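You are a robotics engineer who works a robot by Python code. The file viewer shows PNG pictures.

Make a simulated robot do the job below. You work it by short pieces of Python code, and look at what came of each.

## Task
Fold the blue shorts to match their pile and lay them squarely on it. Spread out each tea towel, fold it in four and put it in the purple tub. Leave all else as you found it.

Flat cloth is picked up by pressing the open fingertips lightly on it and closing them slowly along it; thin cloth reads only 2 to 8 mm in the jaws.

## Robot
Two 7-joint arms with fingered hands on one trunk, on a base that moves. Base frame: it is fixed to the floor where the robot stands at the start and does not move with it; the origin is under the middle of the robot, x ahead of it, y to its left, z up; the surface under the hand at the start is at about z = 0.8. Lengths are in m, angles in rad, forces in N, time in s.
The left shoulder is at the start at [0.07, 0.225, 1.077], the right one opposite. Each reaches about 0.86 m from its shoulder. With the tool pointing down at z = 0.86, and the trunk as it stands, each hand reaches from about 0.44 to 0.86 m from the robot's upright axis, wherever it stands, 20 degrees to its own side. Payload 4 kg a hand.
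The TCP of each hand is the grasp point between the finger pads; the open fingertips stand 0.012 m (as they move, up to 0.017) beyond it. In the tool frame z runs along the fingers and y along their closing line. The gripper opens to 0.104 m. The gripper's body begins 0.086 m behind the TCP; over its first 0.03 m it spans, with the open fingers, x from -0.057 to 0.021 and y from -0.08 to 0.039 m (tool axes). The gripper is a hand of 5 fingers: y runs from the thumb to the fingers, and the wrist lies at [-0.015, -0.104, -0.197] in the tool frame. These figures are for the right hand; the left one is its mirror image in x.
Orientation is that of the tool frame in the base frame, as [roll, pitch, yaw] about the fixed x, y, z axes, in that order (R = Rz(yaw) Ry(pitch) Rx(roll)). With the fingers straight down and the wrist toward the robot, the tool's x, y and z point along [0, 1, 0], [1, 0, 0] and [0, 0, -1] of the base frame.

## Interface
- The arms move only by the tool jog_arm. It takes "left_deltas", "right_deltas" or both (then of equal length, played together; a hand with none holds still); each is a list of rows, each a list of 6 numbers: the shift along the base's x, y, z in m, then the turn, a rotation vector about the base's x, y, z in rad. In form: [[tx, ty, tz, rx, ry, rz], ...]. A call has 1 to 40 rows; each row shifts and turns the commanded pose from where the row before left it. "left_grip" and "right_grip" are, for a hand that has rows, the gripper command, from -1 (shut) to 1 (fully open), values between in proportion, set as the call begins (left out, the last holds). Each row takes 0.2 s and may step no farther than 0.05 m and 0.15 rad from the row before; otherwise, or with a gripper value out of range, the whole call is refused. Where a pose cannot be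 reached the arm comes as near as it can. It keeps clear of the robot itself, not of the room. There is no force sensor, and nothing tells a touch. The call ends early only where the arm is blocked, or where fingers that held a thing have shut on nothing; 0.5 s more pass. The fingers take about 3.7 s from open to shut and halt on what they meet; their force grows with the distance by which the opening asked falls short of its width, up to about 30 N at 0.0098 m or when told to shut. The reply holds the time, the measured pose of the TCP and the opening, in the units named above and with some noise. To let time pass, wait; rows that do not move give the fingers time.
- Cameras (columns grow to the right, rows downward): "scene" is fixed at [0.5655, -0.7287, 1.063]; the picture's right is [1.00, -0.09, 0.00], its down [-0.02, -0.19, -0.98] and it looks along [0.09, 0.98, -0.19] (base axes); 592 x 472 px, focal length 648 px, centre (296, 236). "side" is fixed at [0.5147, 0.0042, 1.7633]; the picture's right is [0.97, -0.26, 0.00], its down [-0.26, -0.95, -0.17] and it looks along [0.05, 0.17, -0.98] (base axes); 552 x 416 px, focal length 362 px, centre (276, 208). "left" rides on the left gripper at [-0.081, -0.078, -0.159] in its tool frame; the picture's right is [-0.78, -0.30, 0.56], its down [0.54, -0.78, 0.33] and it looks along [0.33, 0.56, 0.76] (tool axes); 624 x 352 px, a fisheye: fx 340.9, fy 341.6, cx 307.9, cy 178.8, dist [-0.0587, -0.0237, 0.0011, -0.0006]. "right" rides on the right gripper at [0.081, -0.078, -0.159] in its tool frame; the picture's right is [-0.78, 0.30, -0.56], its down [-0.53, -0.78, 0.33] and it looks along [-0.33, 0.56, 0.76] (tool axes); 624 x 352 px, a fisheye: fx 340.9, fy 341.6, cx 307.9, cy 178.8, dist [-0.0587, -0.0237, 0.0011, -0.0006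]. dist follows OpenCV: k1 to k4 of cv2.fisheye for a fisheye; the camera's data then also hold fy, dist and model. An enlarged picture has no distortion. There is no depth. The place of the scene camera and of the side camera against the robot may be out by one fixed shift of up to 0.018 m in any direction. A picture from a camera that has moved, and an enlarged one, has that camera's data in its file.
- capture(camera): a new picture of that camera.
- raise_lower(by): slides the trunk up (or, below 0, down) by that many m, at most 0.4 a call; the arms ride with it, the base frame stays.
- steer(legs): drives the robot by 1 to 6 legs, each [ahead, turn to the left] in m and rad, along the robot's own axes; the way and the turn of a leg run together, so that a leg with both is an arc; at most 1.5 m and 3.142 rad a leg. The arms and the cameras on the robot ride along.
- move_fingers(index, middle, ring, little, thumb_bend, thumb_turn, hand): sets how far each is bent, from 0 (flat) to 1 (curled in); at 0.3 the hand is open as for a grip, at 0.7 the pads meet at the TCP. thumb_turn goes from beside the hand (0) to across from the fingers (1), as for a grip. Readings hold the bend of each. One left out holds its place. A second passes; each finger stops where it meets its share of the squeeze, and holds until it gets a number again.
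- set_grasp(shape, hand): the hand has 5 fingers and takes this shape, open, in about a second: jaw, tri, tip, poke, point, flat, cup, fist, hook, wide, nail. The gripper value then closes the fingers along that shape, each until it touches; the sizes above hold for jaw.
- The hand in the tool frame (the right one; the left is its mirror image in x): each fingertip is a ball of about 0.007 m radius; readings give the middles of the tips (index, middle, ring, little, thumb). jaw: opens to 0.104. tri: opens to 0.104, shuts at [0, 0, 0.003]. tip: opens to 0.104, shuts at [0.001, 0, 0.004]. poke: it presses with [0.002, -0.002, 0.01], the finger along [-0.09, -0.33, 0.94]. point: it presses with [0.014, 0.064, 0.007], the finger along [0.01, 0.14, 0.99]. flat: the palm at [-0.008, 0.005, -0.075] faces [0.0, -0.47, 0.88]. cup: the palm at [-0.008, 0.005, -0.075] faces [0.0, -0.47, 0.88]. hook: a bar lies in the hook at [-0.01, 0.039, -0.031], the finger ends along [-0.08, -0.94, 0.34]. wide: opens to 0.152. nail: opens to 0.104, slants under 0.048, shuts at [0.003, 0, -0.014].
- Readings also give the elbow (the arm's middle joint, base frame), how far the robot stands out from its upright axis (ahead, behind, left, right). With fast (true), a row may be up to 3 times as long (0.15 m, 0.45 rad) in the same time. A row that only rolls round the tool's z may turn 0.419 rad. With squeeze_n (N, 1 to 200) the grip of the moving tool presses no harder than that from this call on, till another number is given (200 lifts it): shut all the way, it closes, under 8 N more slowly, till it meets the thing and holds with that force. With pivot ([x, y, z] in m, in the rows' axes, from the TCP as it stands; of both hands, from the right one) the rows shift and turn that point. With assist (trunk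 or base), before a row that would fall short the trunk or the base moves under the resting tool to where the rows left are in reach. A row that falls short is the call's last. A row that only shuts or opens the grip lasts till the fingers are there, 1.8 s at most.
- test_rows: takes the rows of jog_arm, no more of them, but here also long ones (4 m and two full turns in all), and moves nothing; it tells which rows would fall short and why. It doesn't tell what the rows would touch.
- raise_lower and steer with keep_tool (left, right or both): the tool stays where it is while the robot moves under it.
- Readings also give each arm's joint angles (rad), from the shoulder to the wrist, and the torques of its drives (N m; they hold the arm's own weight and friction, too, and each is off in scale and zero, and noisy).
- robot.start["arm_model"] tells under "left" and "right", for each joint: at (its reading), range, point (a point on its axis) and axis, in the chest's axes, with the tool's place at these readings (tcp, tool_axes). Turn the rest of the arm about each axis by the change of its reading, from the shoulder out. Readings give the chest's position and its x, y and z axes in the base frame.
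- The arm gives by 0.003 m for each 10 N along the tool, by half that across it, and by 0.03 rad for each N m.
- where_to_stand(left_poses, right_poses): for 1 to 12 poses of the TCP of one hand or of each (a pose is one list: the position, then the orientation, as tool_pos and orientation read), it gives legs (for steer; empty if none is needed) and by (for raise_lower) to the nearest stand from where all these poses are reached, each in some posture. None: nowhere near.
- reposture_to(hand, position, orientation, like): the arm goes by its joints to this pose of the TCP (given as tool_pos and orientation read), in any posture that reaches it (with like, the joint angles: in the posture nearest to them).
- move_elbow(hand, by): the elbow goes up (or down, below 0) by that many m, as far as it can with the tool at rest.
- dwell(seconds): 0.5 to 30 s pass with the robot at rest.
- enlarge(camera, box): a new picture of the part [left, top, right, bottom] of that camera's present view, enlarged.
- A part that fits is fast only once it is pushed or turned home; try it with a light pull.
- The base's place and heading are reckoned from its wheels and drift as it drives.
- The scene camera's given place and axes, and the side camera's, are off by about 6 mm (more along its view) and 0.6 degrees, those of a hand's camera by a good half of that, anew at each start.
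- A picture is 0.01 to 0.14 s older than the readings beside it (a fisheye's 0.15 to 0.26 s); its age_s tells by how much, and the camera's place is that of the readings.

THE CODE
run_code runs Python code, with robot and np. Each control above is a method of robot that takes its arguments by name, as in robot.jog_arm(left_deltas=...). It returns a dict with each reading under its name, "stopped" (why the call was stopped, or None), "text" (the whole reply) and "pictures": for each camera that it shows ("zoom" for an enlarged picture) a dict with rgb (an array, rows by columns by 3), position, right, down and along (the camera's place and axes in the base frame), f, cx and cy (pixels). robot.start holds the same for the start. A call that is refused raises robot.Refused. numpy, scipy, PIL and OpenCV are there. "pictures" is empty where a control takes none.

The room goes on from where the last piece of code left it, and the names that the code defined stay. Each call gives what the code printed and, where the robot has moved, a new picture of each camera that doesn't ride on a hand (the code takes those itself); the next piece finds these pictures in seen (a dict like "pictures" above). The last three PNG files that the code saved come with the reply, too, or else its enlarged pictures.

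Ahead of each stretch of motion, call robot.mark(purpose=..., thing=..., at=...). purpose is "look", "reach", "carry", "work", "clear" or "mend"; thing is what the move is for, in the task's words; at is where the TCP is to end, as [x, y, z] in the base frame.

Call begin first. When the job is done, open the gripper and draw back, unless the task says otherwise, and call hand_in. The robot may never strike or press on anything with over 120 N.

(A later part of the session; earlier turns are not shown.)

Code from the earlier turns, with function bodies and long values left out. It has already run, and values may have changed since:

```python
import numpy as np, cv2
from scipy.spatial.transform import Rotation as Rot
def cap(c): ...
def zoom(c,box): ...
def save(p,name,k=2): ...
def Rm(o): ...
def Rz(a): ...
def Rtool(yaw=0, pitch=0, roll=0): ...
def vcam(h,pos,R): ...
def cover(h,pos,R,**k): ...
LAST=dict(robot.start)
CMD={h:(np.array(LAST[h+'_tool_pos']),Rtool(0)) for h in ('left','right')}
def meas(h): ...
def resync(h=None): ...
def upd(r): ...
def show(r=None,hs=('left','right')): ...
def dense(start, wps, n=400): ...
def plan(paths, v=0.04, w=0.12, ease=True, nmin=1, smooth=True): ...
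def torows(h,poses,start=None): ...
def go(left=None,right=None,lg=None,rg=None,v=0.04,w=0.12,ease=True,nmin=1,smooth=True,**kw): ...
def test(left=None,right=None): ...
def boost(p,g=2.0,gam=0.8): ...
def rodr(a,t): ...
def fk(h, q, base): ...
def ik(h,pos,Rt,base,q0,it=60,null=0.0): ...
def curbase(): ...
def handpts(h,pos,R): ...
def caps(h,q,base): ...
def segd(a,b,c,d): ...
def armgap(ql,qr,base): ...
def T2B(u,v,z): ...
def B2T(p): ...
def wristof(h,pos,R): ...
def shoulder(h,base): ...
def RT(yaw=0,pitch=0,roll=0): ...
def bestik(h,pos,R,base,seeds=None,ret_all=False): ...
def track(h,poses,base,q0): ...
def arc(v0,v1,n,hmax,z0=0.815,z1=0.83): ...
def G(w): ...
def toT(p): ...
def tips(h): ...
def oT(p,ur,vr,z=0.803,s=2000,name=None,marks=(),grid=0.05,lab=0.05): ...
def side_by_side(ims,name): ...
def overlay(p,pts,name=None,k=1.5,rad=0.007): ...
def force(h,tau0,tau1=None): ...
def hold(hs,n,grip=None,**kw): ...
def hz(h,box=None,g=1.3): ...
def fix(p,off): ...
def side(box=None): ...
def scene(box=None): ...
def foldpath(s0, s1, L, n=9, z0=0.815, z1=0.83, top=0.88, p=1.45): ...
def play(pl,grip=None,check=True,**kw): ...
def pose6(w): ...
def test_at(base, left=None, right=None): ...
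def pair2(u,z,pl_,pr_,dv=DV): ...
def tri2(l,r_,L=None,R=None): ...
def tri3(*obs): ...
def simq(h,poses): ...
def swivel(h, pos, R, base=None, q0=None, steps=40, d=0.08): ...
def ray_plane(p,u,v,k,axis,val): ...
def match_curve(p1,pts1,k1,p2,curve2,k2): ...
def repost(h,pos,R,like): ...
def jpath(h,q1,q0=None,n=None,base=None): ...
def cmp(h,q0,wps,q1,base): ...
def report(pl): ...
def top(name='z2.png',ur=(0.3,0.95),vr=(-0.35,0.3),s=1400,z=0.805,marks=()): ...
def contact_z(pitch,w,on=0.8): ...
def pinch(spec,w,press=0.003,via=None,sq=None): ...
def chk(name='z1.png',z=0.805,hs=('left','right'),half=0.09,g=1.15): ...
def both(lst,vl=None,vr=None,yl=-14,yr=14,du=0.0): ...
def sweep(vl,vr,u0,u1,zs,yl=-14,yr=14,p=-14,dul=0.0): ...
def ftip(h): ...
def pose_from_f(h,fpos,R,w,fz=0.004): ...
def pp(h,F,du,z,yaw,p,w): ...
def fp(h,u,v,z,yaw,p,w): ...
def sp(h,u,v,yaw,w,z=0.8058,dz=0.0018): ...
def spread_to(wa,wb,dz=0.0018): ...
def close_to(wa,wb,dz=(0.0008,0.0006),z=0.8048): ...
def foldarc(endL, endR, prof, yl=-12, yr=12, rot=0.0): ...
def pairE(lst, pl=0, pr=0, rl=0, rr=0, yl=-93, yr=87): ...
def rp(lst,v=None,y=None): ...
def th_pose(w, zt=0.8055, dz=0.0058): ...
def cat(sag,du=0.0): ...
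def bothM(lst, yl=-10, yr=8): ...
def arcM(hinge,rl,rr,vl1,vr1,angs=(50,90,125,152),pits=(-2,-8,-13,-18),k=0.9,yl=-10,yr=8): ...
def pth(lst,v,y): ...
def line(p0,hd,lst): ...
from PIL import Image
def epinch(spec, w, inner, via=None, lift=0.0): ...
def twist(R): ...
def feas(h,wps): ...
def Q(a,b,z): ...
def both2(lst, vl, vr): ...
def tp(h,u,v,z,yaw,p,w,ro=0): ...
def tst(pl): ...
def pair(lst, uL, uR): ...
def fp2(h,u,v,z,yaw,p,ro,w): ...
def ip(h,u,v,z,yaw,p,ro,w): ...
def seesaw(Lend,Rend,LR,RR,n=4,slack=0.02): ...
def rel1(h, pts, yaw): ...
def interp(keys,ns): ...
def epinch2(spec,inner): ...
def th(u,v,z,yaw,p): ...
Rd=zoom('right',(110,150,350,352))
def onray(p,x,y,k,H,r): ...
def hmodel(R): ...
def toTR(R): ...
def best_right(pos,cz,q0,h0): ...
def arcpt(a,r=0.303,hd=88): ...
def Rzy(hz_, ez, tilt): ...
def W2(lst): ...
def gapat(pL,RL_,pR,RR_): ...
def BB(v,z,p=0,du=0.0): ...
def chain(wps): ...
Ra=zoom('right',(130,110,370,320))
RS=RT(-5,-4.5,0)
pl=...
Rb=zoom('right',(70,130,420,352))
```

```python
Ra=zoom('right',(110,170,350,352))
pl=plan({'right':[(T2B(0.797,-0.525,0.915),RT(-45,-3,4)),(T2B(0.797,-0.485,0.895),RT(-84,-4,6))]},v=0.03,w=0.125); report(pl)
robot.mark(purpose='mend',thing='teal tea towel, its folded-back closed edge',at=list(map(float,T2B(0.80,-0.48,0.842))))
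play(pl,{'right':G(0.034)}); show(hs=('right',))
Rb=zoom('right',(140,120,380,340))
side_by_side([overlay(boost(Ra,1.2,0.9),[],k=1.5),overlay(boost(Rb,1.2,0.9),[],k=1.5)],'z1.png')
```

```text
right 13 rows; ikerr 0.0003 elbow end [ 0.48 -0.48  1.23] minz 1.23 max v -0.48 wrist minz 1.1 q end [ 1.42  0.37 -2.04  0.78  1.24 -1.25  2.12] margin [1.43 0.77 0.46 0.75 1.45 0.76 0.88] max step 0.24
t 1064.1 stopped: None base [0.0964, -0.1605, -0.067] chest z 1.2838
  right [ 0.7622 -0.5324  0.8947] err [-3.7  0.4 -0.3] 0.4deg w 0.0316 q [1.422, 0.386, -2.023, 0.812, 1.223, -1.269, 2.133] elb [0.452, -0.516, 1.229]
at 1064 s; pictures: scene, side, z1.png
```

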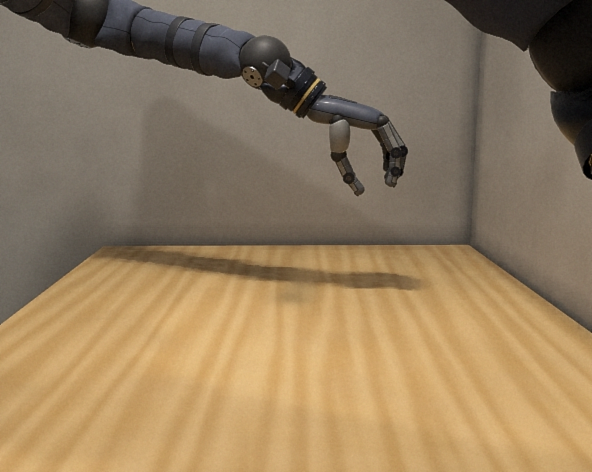

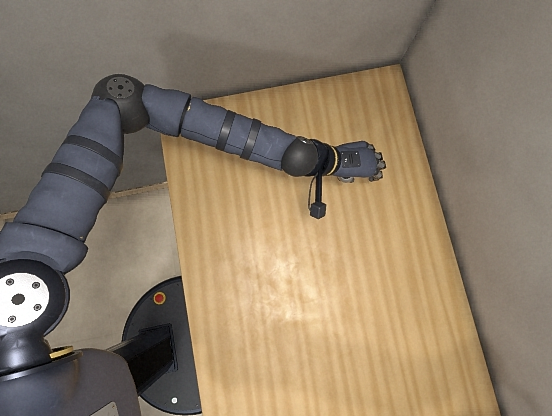

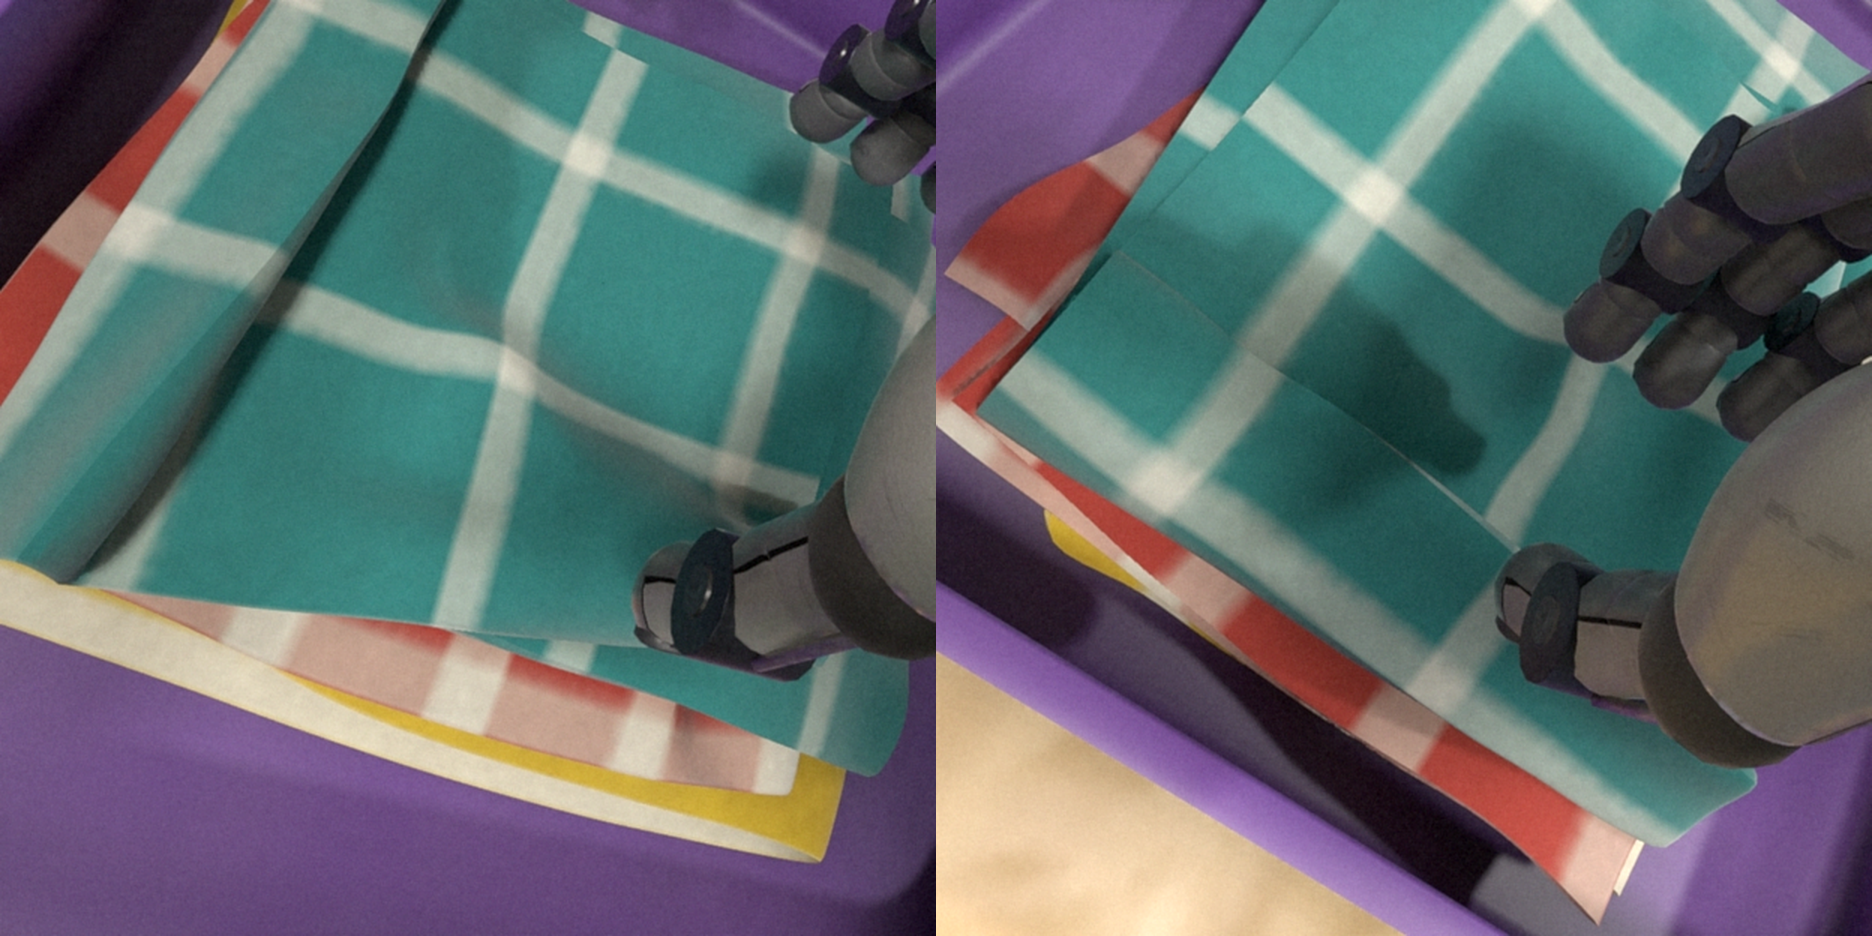

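```python
import inspect
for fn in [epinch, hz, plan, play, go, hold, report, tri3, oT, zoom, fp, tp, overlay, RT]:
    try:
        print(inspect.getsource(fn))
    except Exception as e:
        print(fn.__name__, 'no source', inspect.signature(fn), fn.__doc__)
report()
```

```text
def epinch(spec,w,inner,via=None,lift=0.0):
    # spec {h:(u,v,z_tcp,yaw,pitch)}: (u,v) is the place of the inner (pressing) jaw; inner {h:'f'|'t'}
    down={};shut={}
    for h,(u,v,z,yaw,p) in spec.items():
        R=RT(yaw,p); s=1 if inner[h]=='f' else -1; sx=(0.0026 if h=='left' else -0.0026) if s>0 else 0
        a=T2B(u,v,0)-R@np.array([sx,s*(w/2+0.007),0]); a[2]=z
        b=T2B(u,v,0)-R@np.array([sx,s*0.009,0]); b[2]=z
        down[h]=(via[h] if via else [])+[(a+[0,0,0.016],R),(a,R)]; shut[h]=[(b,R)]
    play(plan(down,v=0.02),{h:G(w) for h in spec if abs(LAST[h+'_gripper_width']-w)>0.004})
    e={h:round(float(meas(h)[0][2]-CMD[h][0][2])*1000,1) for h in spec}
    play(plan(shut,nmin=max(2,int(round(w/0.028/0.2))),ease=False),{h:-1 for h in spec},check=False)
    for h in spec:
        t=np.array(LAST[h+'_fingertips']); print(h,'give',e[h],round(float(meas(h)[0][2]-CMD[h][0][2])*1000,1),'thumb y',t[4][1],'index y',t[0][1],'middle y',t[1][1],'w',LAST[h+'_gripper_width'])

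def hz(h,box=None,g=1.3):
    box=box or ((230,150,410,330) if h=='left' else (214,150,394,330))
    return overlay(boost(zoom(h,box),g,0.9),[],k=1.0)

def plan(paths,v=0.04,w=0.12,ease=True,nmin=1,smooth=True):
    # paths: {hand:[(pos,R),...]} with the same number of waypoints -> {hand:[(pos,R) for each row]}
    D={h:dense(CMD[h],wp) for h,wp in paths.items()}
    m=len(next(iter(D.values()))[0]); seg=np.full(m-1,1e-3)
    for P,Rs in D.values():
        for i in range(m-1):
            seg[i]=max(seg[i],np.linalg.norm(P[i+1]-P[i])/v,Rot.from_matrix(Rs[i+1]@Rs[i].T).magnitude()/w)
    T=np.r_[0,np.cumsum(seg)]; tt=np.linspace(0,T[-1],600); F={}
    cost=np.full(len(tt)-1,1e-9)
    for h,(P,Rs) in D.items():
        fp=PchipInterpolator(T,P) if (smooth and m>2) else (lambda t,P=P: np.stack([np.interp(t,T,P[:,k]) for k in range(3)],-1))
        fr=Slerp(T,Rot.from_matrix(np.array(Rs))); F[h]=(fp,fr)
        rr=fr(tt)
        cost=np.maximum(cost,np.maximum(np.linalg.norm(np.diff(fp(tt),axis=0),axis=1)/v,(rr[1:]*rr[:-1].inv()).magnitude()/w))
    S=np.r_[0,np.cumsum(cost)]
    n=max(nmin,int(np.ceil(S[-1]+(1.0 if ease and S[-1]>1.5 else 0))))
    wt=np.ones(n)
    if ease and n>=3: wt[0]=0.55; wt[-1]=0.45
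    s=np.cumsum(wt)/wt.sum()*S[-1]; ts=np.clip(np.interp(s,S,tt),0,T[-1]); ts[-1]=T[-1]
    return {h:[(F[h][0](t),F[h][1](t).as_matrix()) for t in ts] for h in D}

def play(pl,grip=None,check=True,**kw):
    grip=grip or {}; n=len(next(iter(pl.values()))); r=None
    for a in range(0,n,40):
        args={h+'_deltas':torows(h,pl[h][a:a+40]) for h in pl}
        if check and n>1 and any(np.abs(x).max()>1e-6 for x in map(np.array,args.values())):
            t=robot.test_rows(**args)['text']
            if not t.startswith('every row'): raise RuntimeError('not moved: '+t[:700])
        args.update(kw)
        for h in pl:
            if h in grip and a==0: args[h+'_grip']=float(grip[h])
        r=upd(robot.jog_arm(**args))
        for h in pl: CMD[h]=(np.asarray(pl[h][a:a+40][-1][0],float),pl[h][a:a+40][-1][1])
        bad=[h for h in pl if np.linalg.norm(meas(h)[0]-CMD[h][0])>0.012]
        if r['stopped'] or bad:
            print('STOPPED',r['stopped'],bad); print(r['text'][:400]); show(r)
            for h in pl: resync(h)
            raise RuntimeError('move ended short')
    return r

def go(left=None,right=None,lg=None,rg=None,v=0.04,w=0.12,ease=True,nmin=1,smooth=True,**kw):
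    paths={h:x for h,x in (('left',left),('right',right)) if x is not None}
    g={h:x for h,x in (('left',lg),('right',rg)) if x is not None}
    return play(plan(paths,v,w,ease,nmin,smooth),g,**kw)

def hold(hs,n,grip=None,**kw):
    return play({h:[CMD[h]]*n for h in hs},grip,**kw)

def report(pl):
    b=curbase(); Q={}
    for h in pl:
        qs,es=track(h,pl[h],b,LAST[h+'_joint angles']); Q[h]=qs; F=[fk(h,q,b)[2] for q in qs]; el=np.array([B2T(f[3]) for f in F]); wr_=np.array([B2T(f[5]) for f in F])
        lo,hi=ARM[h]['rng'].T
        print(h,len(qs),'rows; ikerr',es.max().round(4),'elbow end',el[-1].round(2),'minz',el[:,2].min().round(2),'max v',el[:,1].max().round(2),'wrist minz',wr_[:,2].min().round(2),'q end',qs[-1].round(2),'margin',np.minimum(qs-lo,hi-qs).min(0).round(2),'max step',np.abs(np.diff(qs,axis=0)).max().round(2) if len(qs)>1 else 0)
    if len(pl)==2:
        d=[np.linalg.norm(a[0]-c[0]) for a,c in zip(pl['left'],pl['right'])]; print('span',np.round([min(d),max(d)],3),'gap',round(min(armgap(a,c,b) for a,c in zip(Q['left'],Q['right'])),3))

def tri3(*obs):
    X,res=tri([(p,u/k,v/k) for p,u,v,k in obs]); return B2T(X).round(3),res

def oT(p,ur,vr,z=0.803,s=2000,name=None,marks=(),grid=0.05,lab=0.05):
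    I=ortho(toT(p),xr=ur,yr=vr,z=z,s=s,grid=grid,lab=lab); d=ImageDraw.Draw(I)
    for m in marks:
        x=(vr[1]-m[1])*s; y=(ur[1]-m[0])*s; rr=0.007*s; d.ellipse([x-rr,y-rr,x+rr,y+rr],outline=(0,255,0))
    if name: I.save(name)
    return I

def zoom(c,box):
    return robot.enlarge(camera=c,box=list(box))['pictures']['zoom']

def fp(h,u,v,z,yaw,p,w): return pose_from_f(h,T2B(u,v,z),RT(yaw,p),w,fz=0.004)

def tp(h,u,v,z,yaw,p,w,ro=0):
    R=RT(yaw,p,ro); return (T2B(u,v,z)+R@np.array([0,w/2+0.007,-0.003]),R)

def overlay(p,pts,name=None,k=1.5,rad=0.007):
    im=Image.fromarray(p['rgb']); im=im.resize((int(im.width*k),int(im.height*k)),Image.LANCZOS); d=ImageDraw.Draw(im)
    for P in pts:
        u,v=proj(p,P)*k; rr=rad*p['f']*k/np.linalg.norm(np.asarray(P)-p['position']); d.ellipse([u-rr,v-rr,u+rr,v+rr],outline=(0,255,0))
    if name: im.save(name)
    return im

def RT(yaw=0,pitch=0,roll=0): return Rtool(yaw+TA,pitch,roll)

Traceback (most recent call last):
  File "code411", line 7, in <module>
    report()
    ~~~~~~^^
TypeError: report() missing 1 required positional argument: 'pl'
at 1064 s; pictures: none, as the robot has not moved
```

```python
show(LAST)
print(B2T(meas('right')[0]), LAST['right_gripper_width'])
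P=cap('right')
Rc=zoom('right',(70,130,420,352))
im=overlay(boost(Rc,1.3,0.9),[],k=1.5); im.save('rc.png'); print(im.size)
Image.fromarray(P['rgb']).resize((1248,704),Image.LANCZOS).save('rfull.png')
oT(Rc,(0.66,0.96),(-0.74,-0.38),z=0.84,s=2800,name='ro.png')
print(B2T(Rc['position']))
```

```text
t 1064.1 stopped: None base [0.0964, -0.1605, -0.067] chest z 1.2838
  left [0.7501 0.1638 0.9587] err [-1.3 -0.6 -1.3] 0.3deg w 0.0298 q [0.981, 1.127, -1.285, 1.616, 0.677, -0.553, 0.813] elb [0.335, 0.34, 1.2]
  right [ 0.7622 -0.5324  0.8947] err [-3.7  0.4 -0.3] 0.4deg w 0.0316 q [1.422, 0.386, -2.023, 0.812, 1.223, -1.269, 2.133] elb [0.452, -0.516, 1.229]
[ 0.79328059 -0.48487577  0.8947    ] 0.0316
(936, 936)
[ 0.85085889 -0.41232538  1.066     ]
at 1064 s; pictures: rc.png, rfull.png, ro.png
```

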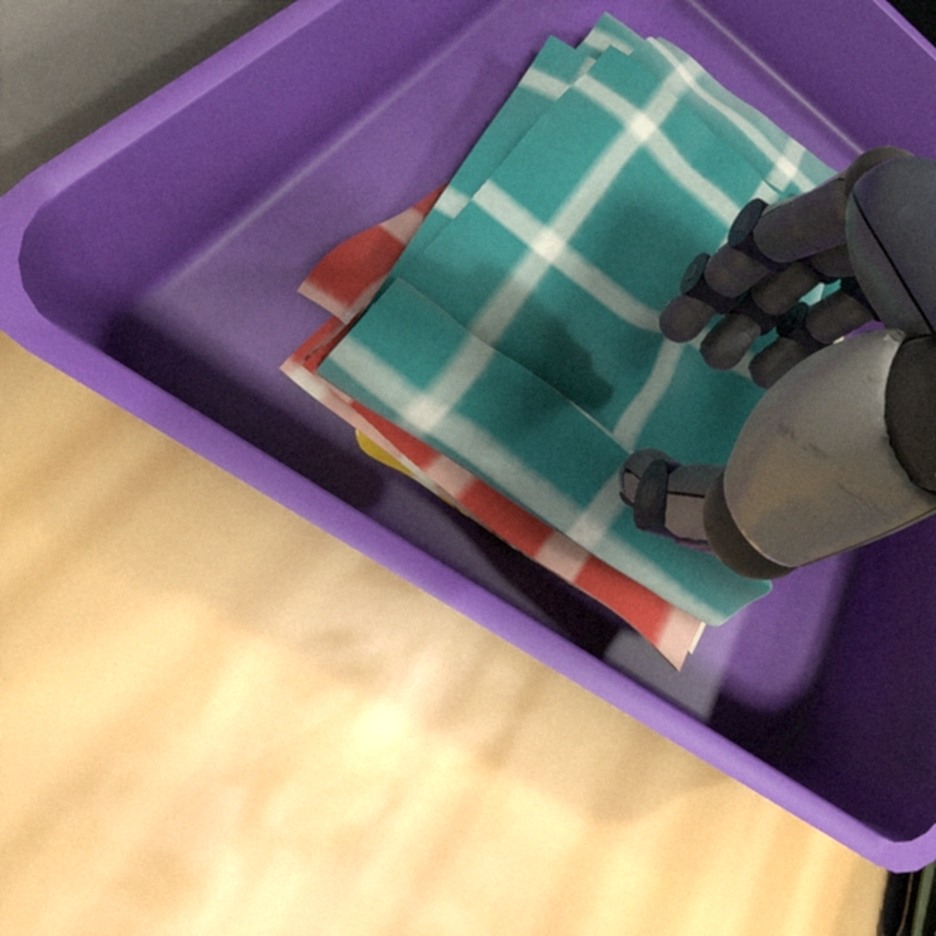

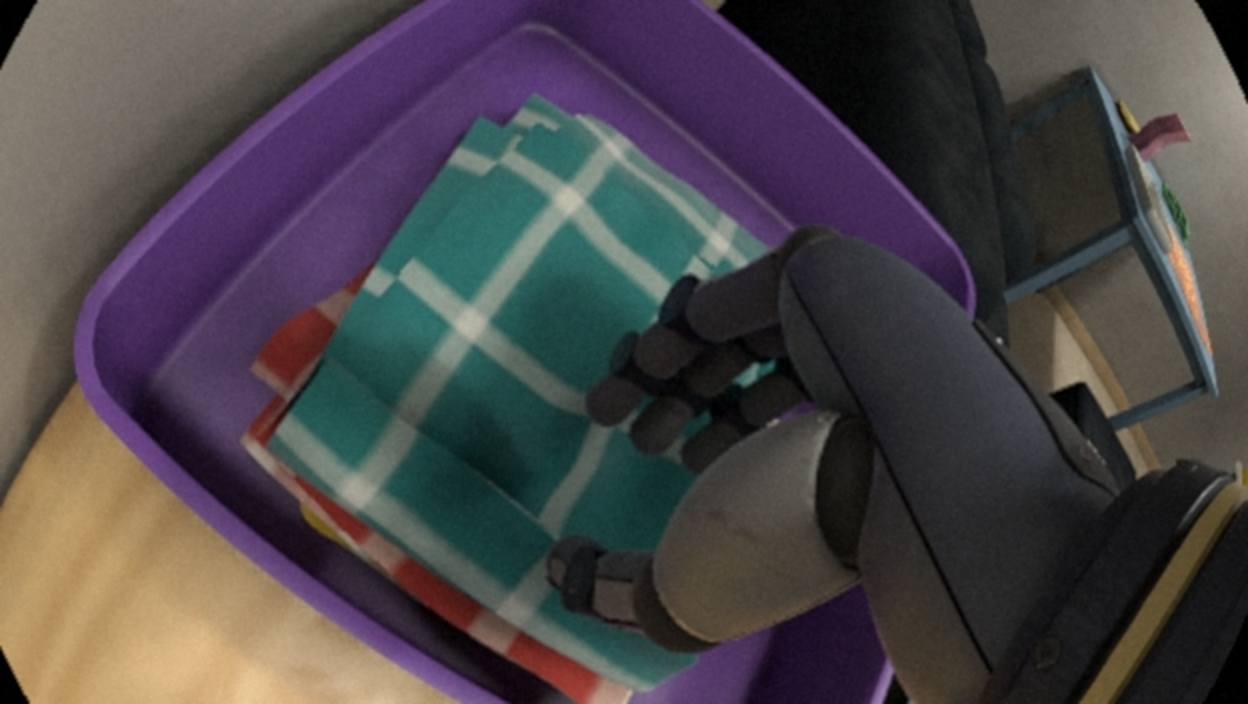

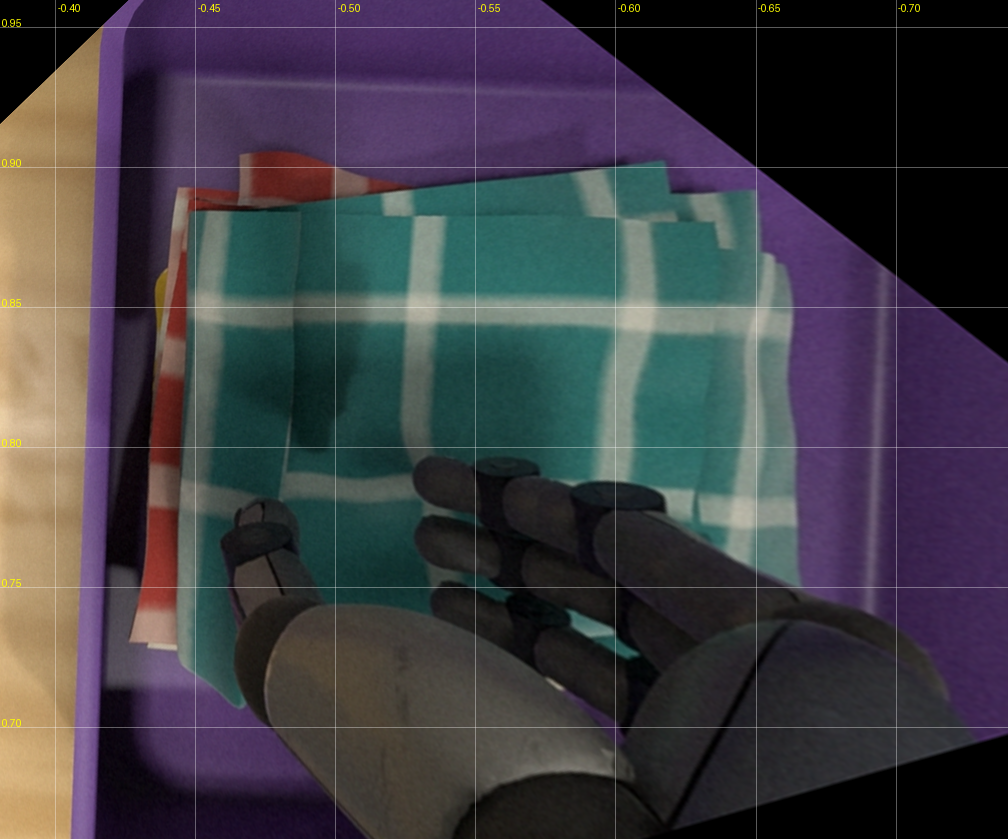

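```python
a=overlay(boost(Ra,1.3,0.9),[],k=1.5); b=overlay(boost(Rb,1.3,0.9),[],k=1.5)
a.save('a.png'); b.save('b.png'); print(a.size,b.size, B2T(Ra['position']), B2T(Rb['position']))
```

```text
(936, 936) (936, 936) [ 0.72568945 -0.47398179  1.0863    ] [ 0.85085889 -0.41232538  1.066     ]
at 1064 s; pictures: a.png, b.png
```

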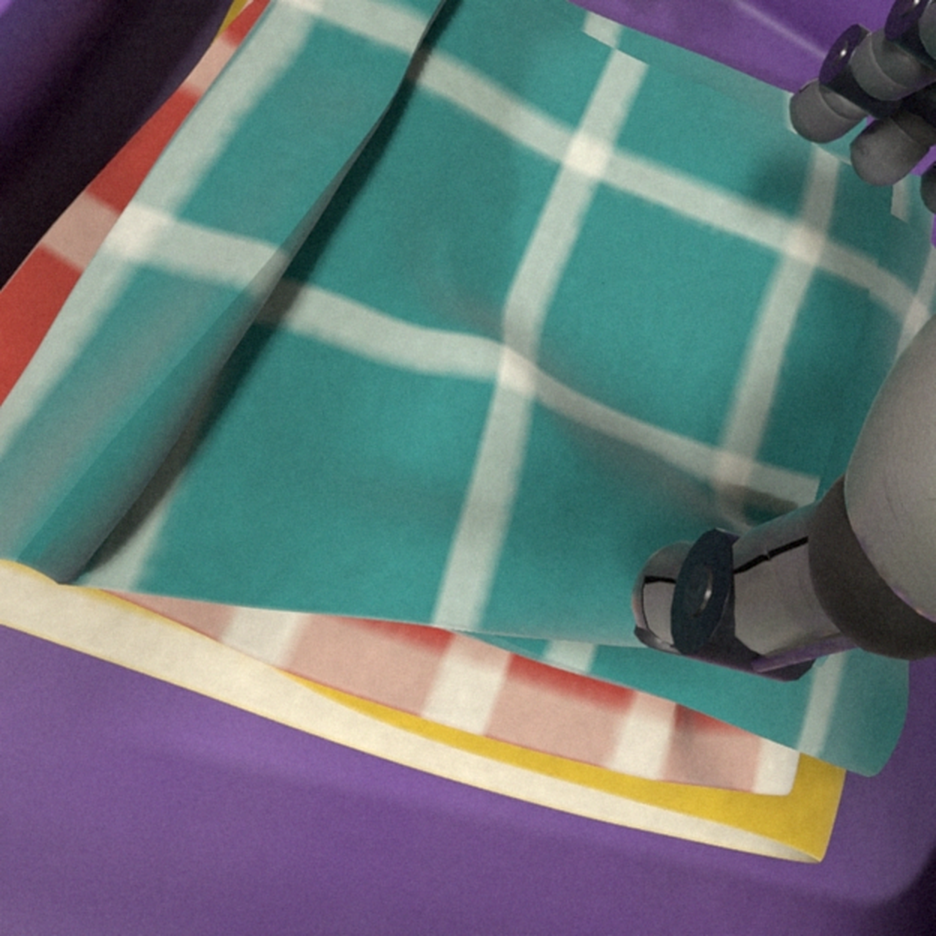

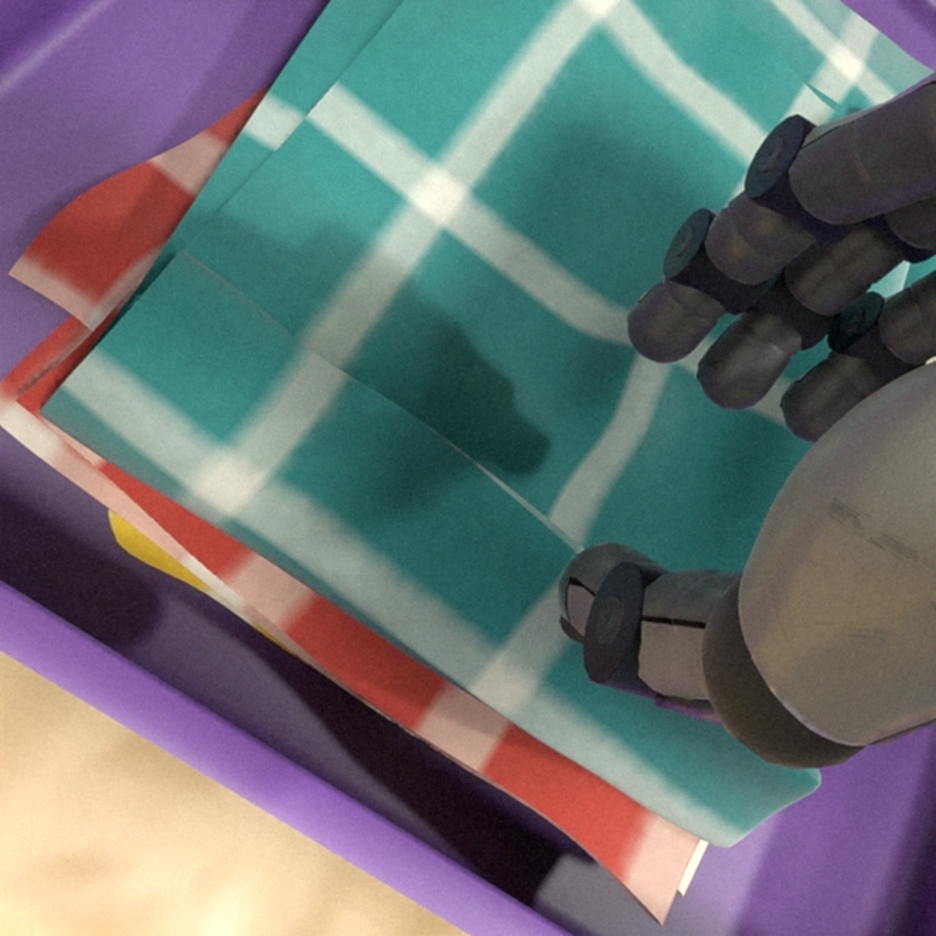

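```python
k=1.5
print('fold crossing near', tri3((Ra,135,235,k),(Rb,503,690,k)))
print('tip near stripe far side', tri3((Ra,278,248,k),(Rb,562,536,k)))
print('fold crossing far', tri3((Ra,290,5,k),(Rb,225,485,k)))
print('tip far stripe', tri3((Ra,420,40,k),(Rb,325,358,k)))
print('surface crossing far', tri3((Ra,585,158,k),(Rb,441,197,k)))
print('surface crossing near', tri3((Ra,515,368,k),(Rb,660,345,k)))
print('near corner tip', tri3((Ra,62,580,k),(Rb,818,775,k)))
for z in (0.83,0.835,0.84,0.845,0.85):
    print(z, 'surface stripe where hidden by the flap (Rb)', B2T(ray_plane(Rb,568/k,525/k,z)).round(3), 'shadow in Ra', B2T(ray_plane(Ra,290/k,300/k,z)).round(3))
```

```text
fold crossing near (array([ 0.781, -0.451,  0.832]), array([0.0015, 0.0015]))
tip near stripe far side (array([ 0.788, -0.479,  0.845]), array([0.0005, 0.0005]))
fold crossing far (array([ 0.849, -0.455,  0.828]), array([0.0016, 0.0016]))
tip far stripe (array([ 0.849, -0.484,  0.844]), array([0.0001, 0.0001]))
surface crossing far (array([ 0.849, -0.538,  0.826]), array([0.0002, 0.0002]))
surface crossing near (array([ 0.785, -0.539,  0.831]), array([0.002, 0.002]))
near corner tip (array([ 0.715, -0.469,  0.848]), array([0.0049, 0.0049]))
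Traceback (most recent call last):
  File "code414", line 10, in <module>
    print(z, 'surface stripe where hidden by the flap (Rb)', B2T(ray_plane(Rb,568/k,525/k,z)).round(3), 'shadow in Ra', B2T(ray_plane(Ra,290/k,300/k,z)).round(3))
                                                                 ~~~~~~~~~^^^^^^^^^^^^^^^^^^
TypeError: ray_plane() missing 2 required positional arguments: 'axis' and 'val'
at 1064 s; pictures: none, as the robot has not moved
```

```python
t=np.array(LAST['right_fingertips']); print(t)
w=0.0316
for p,ro in ((-3,6),(0,6),(-6,6),(-3,3)):
    R=RT(-85,p,ro)
    a=T2B(0.80,-0.458,0)-R@np.array([0,-(w/2+0.007),0]); a[2]=0.845
    print(p,ro,'TCP',B2T(a).round(3)); print(np.array([B2T(a+R@x) for x in t]).round(4))
```

```text
[[ 0.0062  0.0244  0.0039]
 [-0.0109  0.024   0.0037]
 [-0.0286  0.0249  0.0004]
 [-0.0426  0.0255 -0.0121]
 [-0.0004 -0.0244  0.0034]]
-3 6 TCP [ 0.802 -0.481  0.845]
[[ 0.8106 -0.5042  0.8405]
 [ 0.7936 -0.5052  0.8389]
 [ 0.7758 -0.5078  0.8403]
 [ 0.7608 -0.5102  0.8512]
 [ 0.7998 -0.4562  0.8429]]
0 6 TCP [ 0.802 -0.481  0.845]
[[ 0.8107 -0.5044  0.8418]
 [ 0.7937 -0.5055  0.8402]
 [ 0.7759 -0.508   0.8416]
 [ 0.7607 -0.5099  0.8526]
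 [ 0.7998 -0.4564  0.8416]]
-6 6 TCP [ 0.802 -0.481  0.845]
[[ 0.8106 -0.5039  0.8392]
 [ 0.7936 -0.5048  0.8377]
 [ 0.7758 -0.5074  0.839 ]
 [ 0.7608 -0.5104  0.8499]
 [ 0.7998 -0.4561  0.8441]]
-3 3 TCP [ 0.802 -0.481  0.845]
[[ 0.8105 -0.5042  0.8402]
 [ 0.7934 -0.5053  0.8395]
 [ 0.7757 -0.5078  0.8418]
 [ 0.7612 -0.5103  0.8535]
 [ 0.7996 -0.4562  0.8429]]
at 1064 s; pictures: none, as the robot has not moved
```

```python
Rm=RT(-85,-3,4); w=0.0316
a=T2B(0.80,-0.459,0)-Rm@np.array([0,-(w/2+0.007),0]); a[2]=0.842
robot.mark(purpose='mend',thing='teal tea towel, its folded-back closed edge',at=[float(x) for x in a])
go(right=[(a+[0,0,0.018],Rm),(a,Rm)],v=0.02)
show(LAST)
t=np.array(LAST['right_fingertips']); p_,R_=meas('right'); print(np.array([B2T(p_+R_@x) for x in t]).round(4))
Rd=zoom('right',(214,150,394,330))
overlay(boost(Rd,1.4,0.9),[],k=1.5).save('d.png')
```

```text
Traceback (most recent call last):
  File "code416", line 4, in <module>
    go(right=[(a+[0,0,0.018],Rm),(a,Rm)],v=0.02)
    ~~^^^^^^^^^^^^^^^^^^^^^^^^^^^^^^^^^^^^^^^^^^
  File "code4", line 64, in go
    return play(plan(paths,v,w,ease,nmin,smooth),g,**kw)
  File "code36", line 16, in play
    bad=[h for h in pl if np.linalg.norm(meas(h)[0]-CMD[h][0])>0.012]
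                                         ~~~~^^^
  File "code4", line 6, in meas
    def meas(h): return np.array(LAST[h+'_tool_pos']),Rm(LAST[h+'_orientation'])
                                                      ~~^^^^^^^^^^^^^^^^^^^^^^^^
TypeError: 'numpy.ndarray' object is not callable
at 1066 s; pictures: scene, side
```

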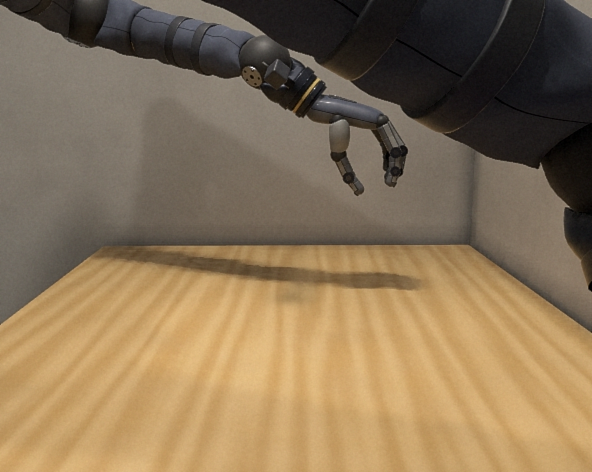

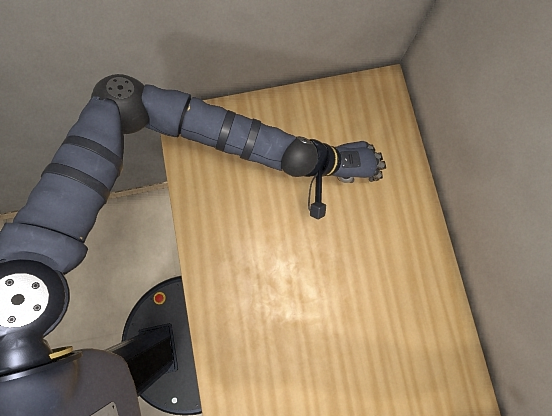

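```python
Rpin=Rm.copy()
def Rm(rpy): return Rot.from_euler('xyz',rpy).as_matrix()
show(LAST)
t_=np.array(LAST['right_fingertips']); p_,R_=meas('right'); print(np.array([B2T(p_+R_@x) for x in t_]).round(4))
print(np.abs(R_-Rpin).max(), B2T(CMD['right'][0]))
Rd=zoom('right',(214,150,394,330))
overlay(boost(Rd,1.4,0.9),[],k=1.5).save('d.png')
```

```text
t 1065.4 stopped: None base [0.0964, -0.1605, -0.067] chest z 1.2838
  left [0.7499 0.1634 0.959 ] err [-1.5 -1.  -1. ] 0.3deg w 0.0298 q [0.981, 1.127, -1.285, 1.616, 0.677, -0.553, 0.813] elb [0.335, 0.34, 1.2]
  right [ 0.7674 -0.5294  0.8415] err [-3.7  0.3 -0.5] 0.3deg w 0.0316 q [1.26, 0.199, -1.981, 0.417, 1.241, -1.203, 1.984] elb [0.457, -0.457, 1.177]
[[ 0.8067 -0.5051  0.8367]
 [ 0.7896 -0.5061  0.8358]
 [ 0.7719 -0.5085  0.8378]
 [ 0.7572 -0.511   0.8493]
 [ 0.7961 -0.4571  0.8394]]
0.005503767634518705 [ 0.80198443 -0.48168211  0.842     ]
at 1066 s; pictures: d.png
```

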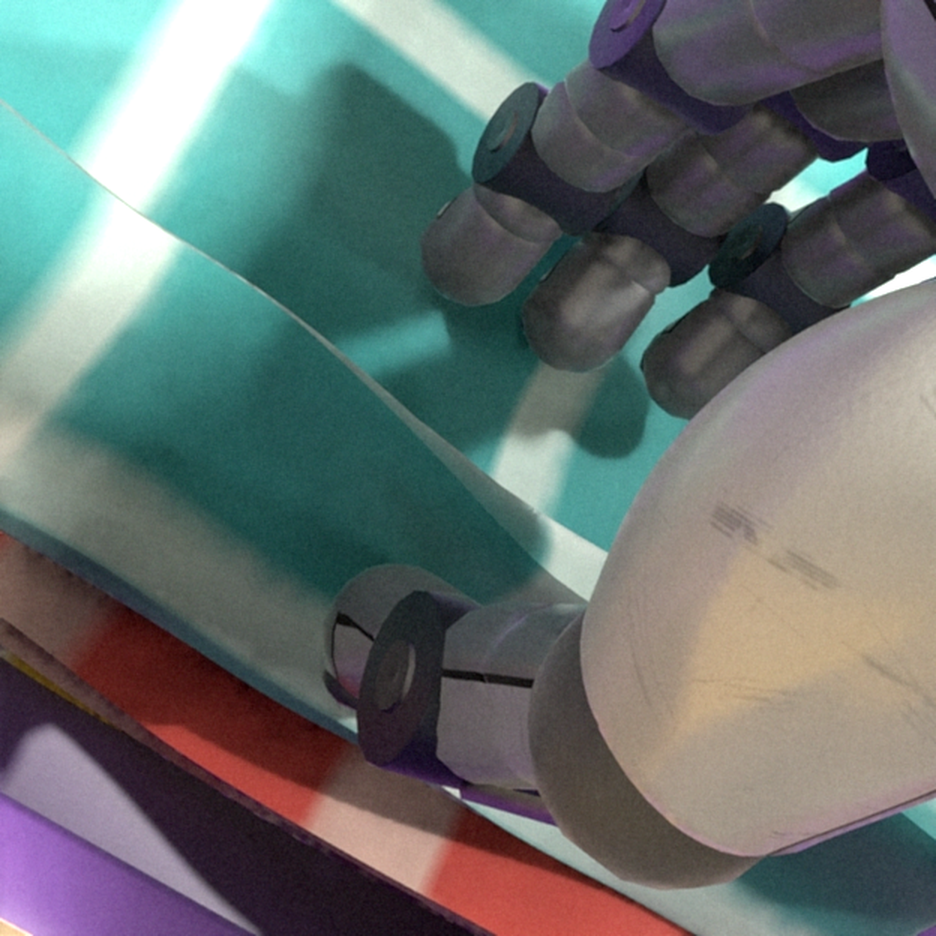

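```python
b_=T2B(0.80,-0.459,0)-Rpin@np.array([0,-0.011,0]); b_[2]=0.841
robot.mark(purpose='mend',thing='teal tea towel, its folded-back closed edge',at=[float(x) for x in b_])
play(plan({'right':[(b_,Rpin)]},nmin=6,ease=False),{'right':-1},check=False)
show(LAST)
t_=np.array(LAST['right_fingertips']); print(t_)
Re=zoom('right',(214,150,394,330))
overlay(boost(Re,1.4,0.9),[],k=1.5).save('e.png')
```

```text
t 1067.2 stopped: None base [0.0964, -0.1605, -0.067] chest z 1.2838
  left [0.7497 0.1636 0.959 ] err [-1.7 -0.8 -1. ] 0.3deg w 0.0298 q [0.981, 1.127, -1.285, 1.616, 0.677, -0.553, 0.813] elb [0.335, 0.34, 1.2]
  right [ 0.7667 -0.5174  0.8403] err [-4.1  0.6 -0.7] 0.3deg w 0.0 q [1.262, 0.188, -1.979, 0.435, 1.23, -1.215, 2.011] elb [0.458, -0.453, 1.176]
[[ 0.0065  0.0043  0.0047]
 [-0.011   0.005   0.0046]
 [-0.0275  0.0006 -0.0004]
 [-0.0423  0.0024 -0.0118]
 [ 0.0002 -0.0119  0.0042]]
at 1068 s; pictures: scene, side, e.png
```

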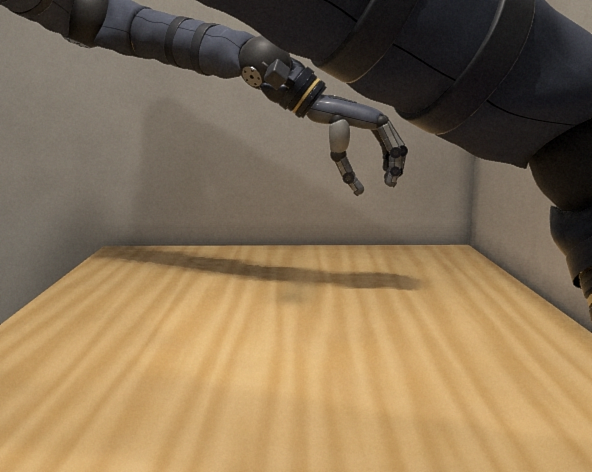

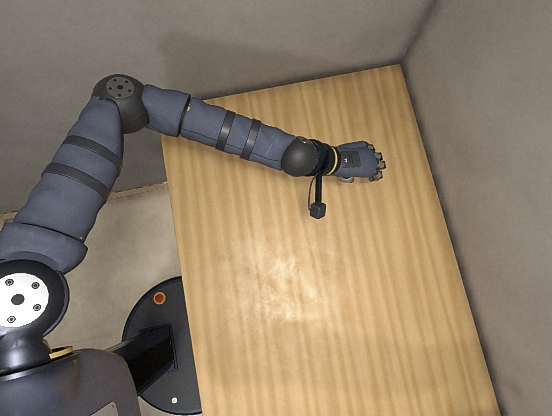

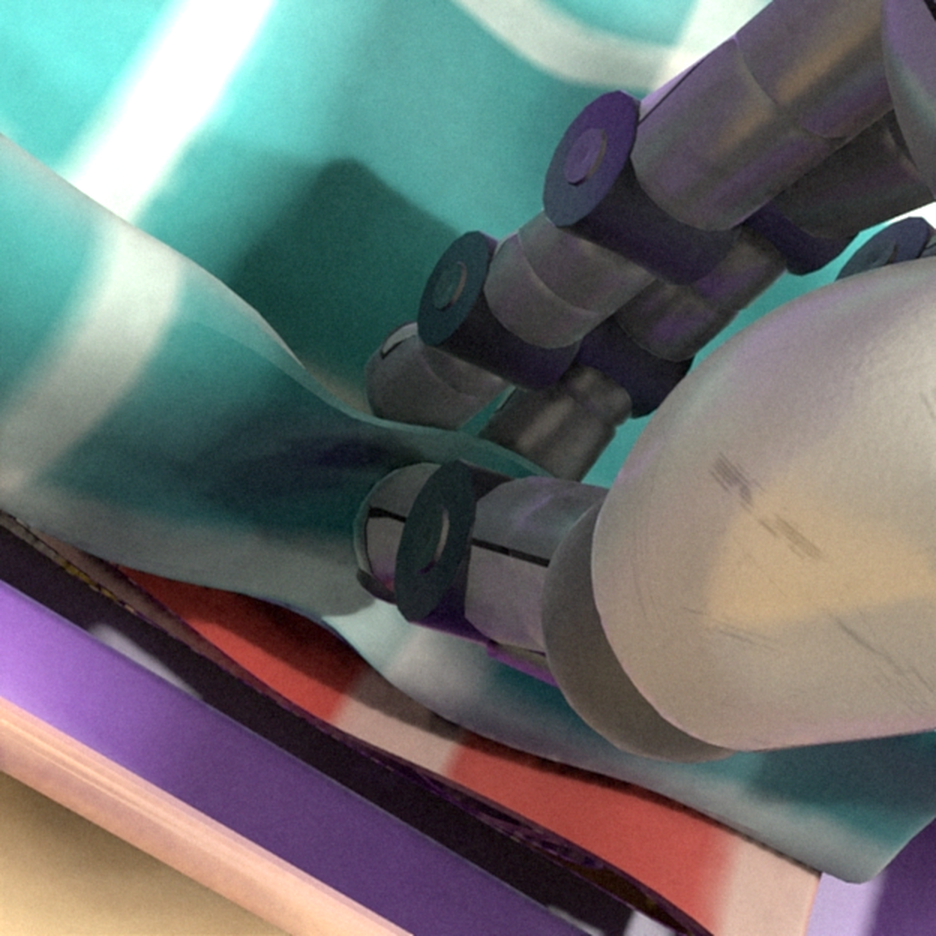

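```python
e_=T2B(0.80,-0.478,0.912)
robot.mark(purpose='mend',thing='teal tea towel, its folded-back closed edge',at=[float(x) for x in e_])
go(right=[(T2B(0.80,-0.468,0.865),RT(-85,-1,4)),(T2B(0.80,-0.470,0.89),RT(-85,3,4)),(e_,RT(-85,6,4))],v=0.015)
show(LAST)
print(np.array(LAST['right_fingertips']))
Rf=zoom('right',(130,110,420,352))
overlay(boost(Rf,1.3,0.9),[],k=1.5).save('f.png')
```

```text
t 1069.7 stopped: None base [0.0964, -0.1605, -0.067] chest z 1.2844
  left [0.7499 0.1634 0.959 ] err [-1.5 -1.  -1. ] 0.3deg w 0.0298 q [0.981, 1.126, -1.285, 1.614, 0.675, -0.552, 0.813] elb [0.335, 0.34, 1.201]
  right [ 0.7655 -0.5257  0.9111] err [-3.8  0.2 -0.9] 0.2deg w 0.0 q [1.431, 0.267, -2.098, 0.73, 1.183, -1.388, 2.168] elb [0.465, -0.48, 1.23]
[[ 0.0082  0.0032  0.0037]
 [-0.0094  0.006   0.006 ]
 [-0.0275  0.0006 -0.0004]
 [-0.0423  0.0024 -0.0118]
 [-0.0013 -0.0095  0.0043]]
at 1070 s; pictures: scene, side, f.png
```

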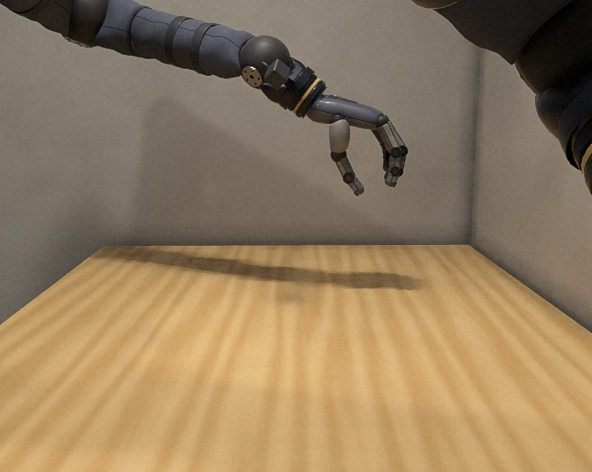

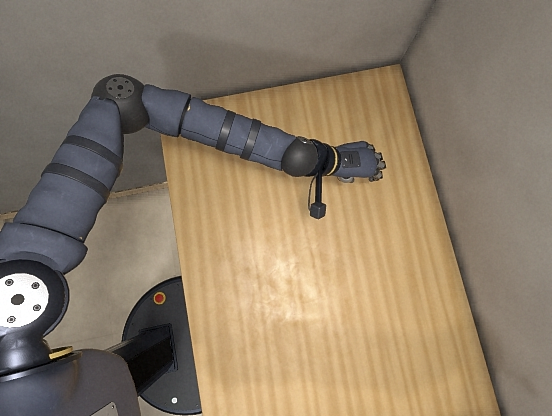

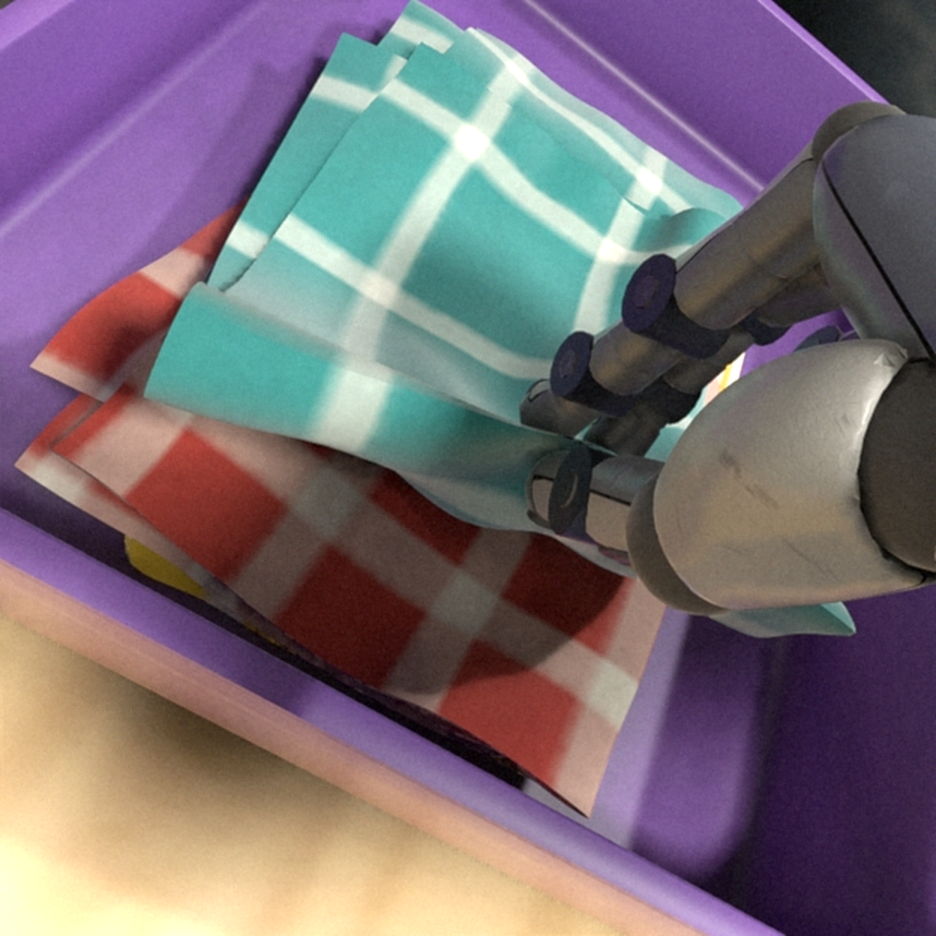

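```python
Z1=zoom('right',(150,170,270,280)); overlay(boost(Z1,1.3,0.9),[],k=1.5).save('z1.png')
Z2=zoom('right',(240,200,360,310)); overlay(boost(Z2,1.6,0.8),[],k=1.5).save('z2.png')
oT(Rf,(0.66,0.96),(-0.74,-0.38),z=0.83,s=2800,name='ro.png')
```

```text
at 1074 s; pictures: z1.png, z2.png, ro.png
```

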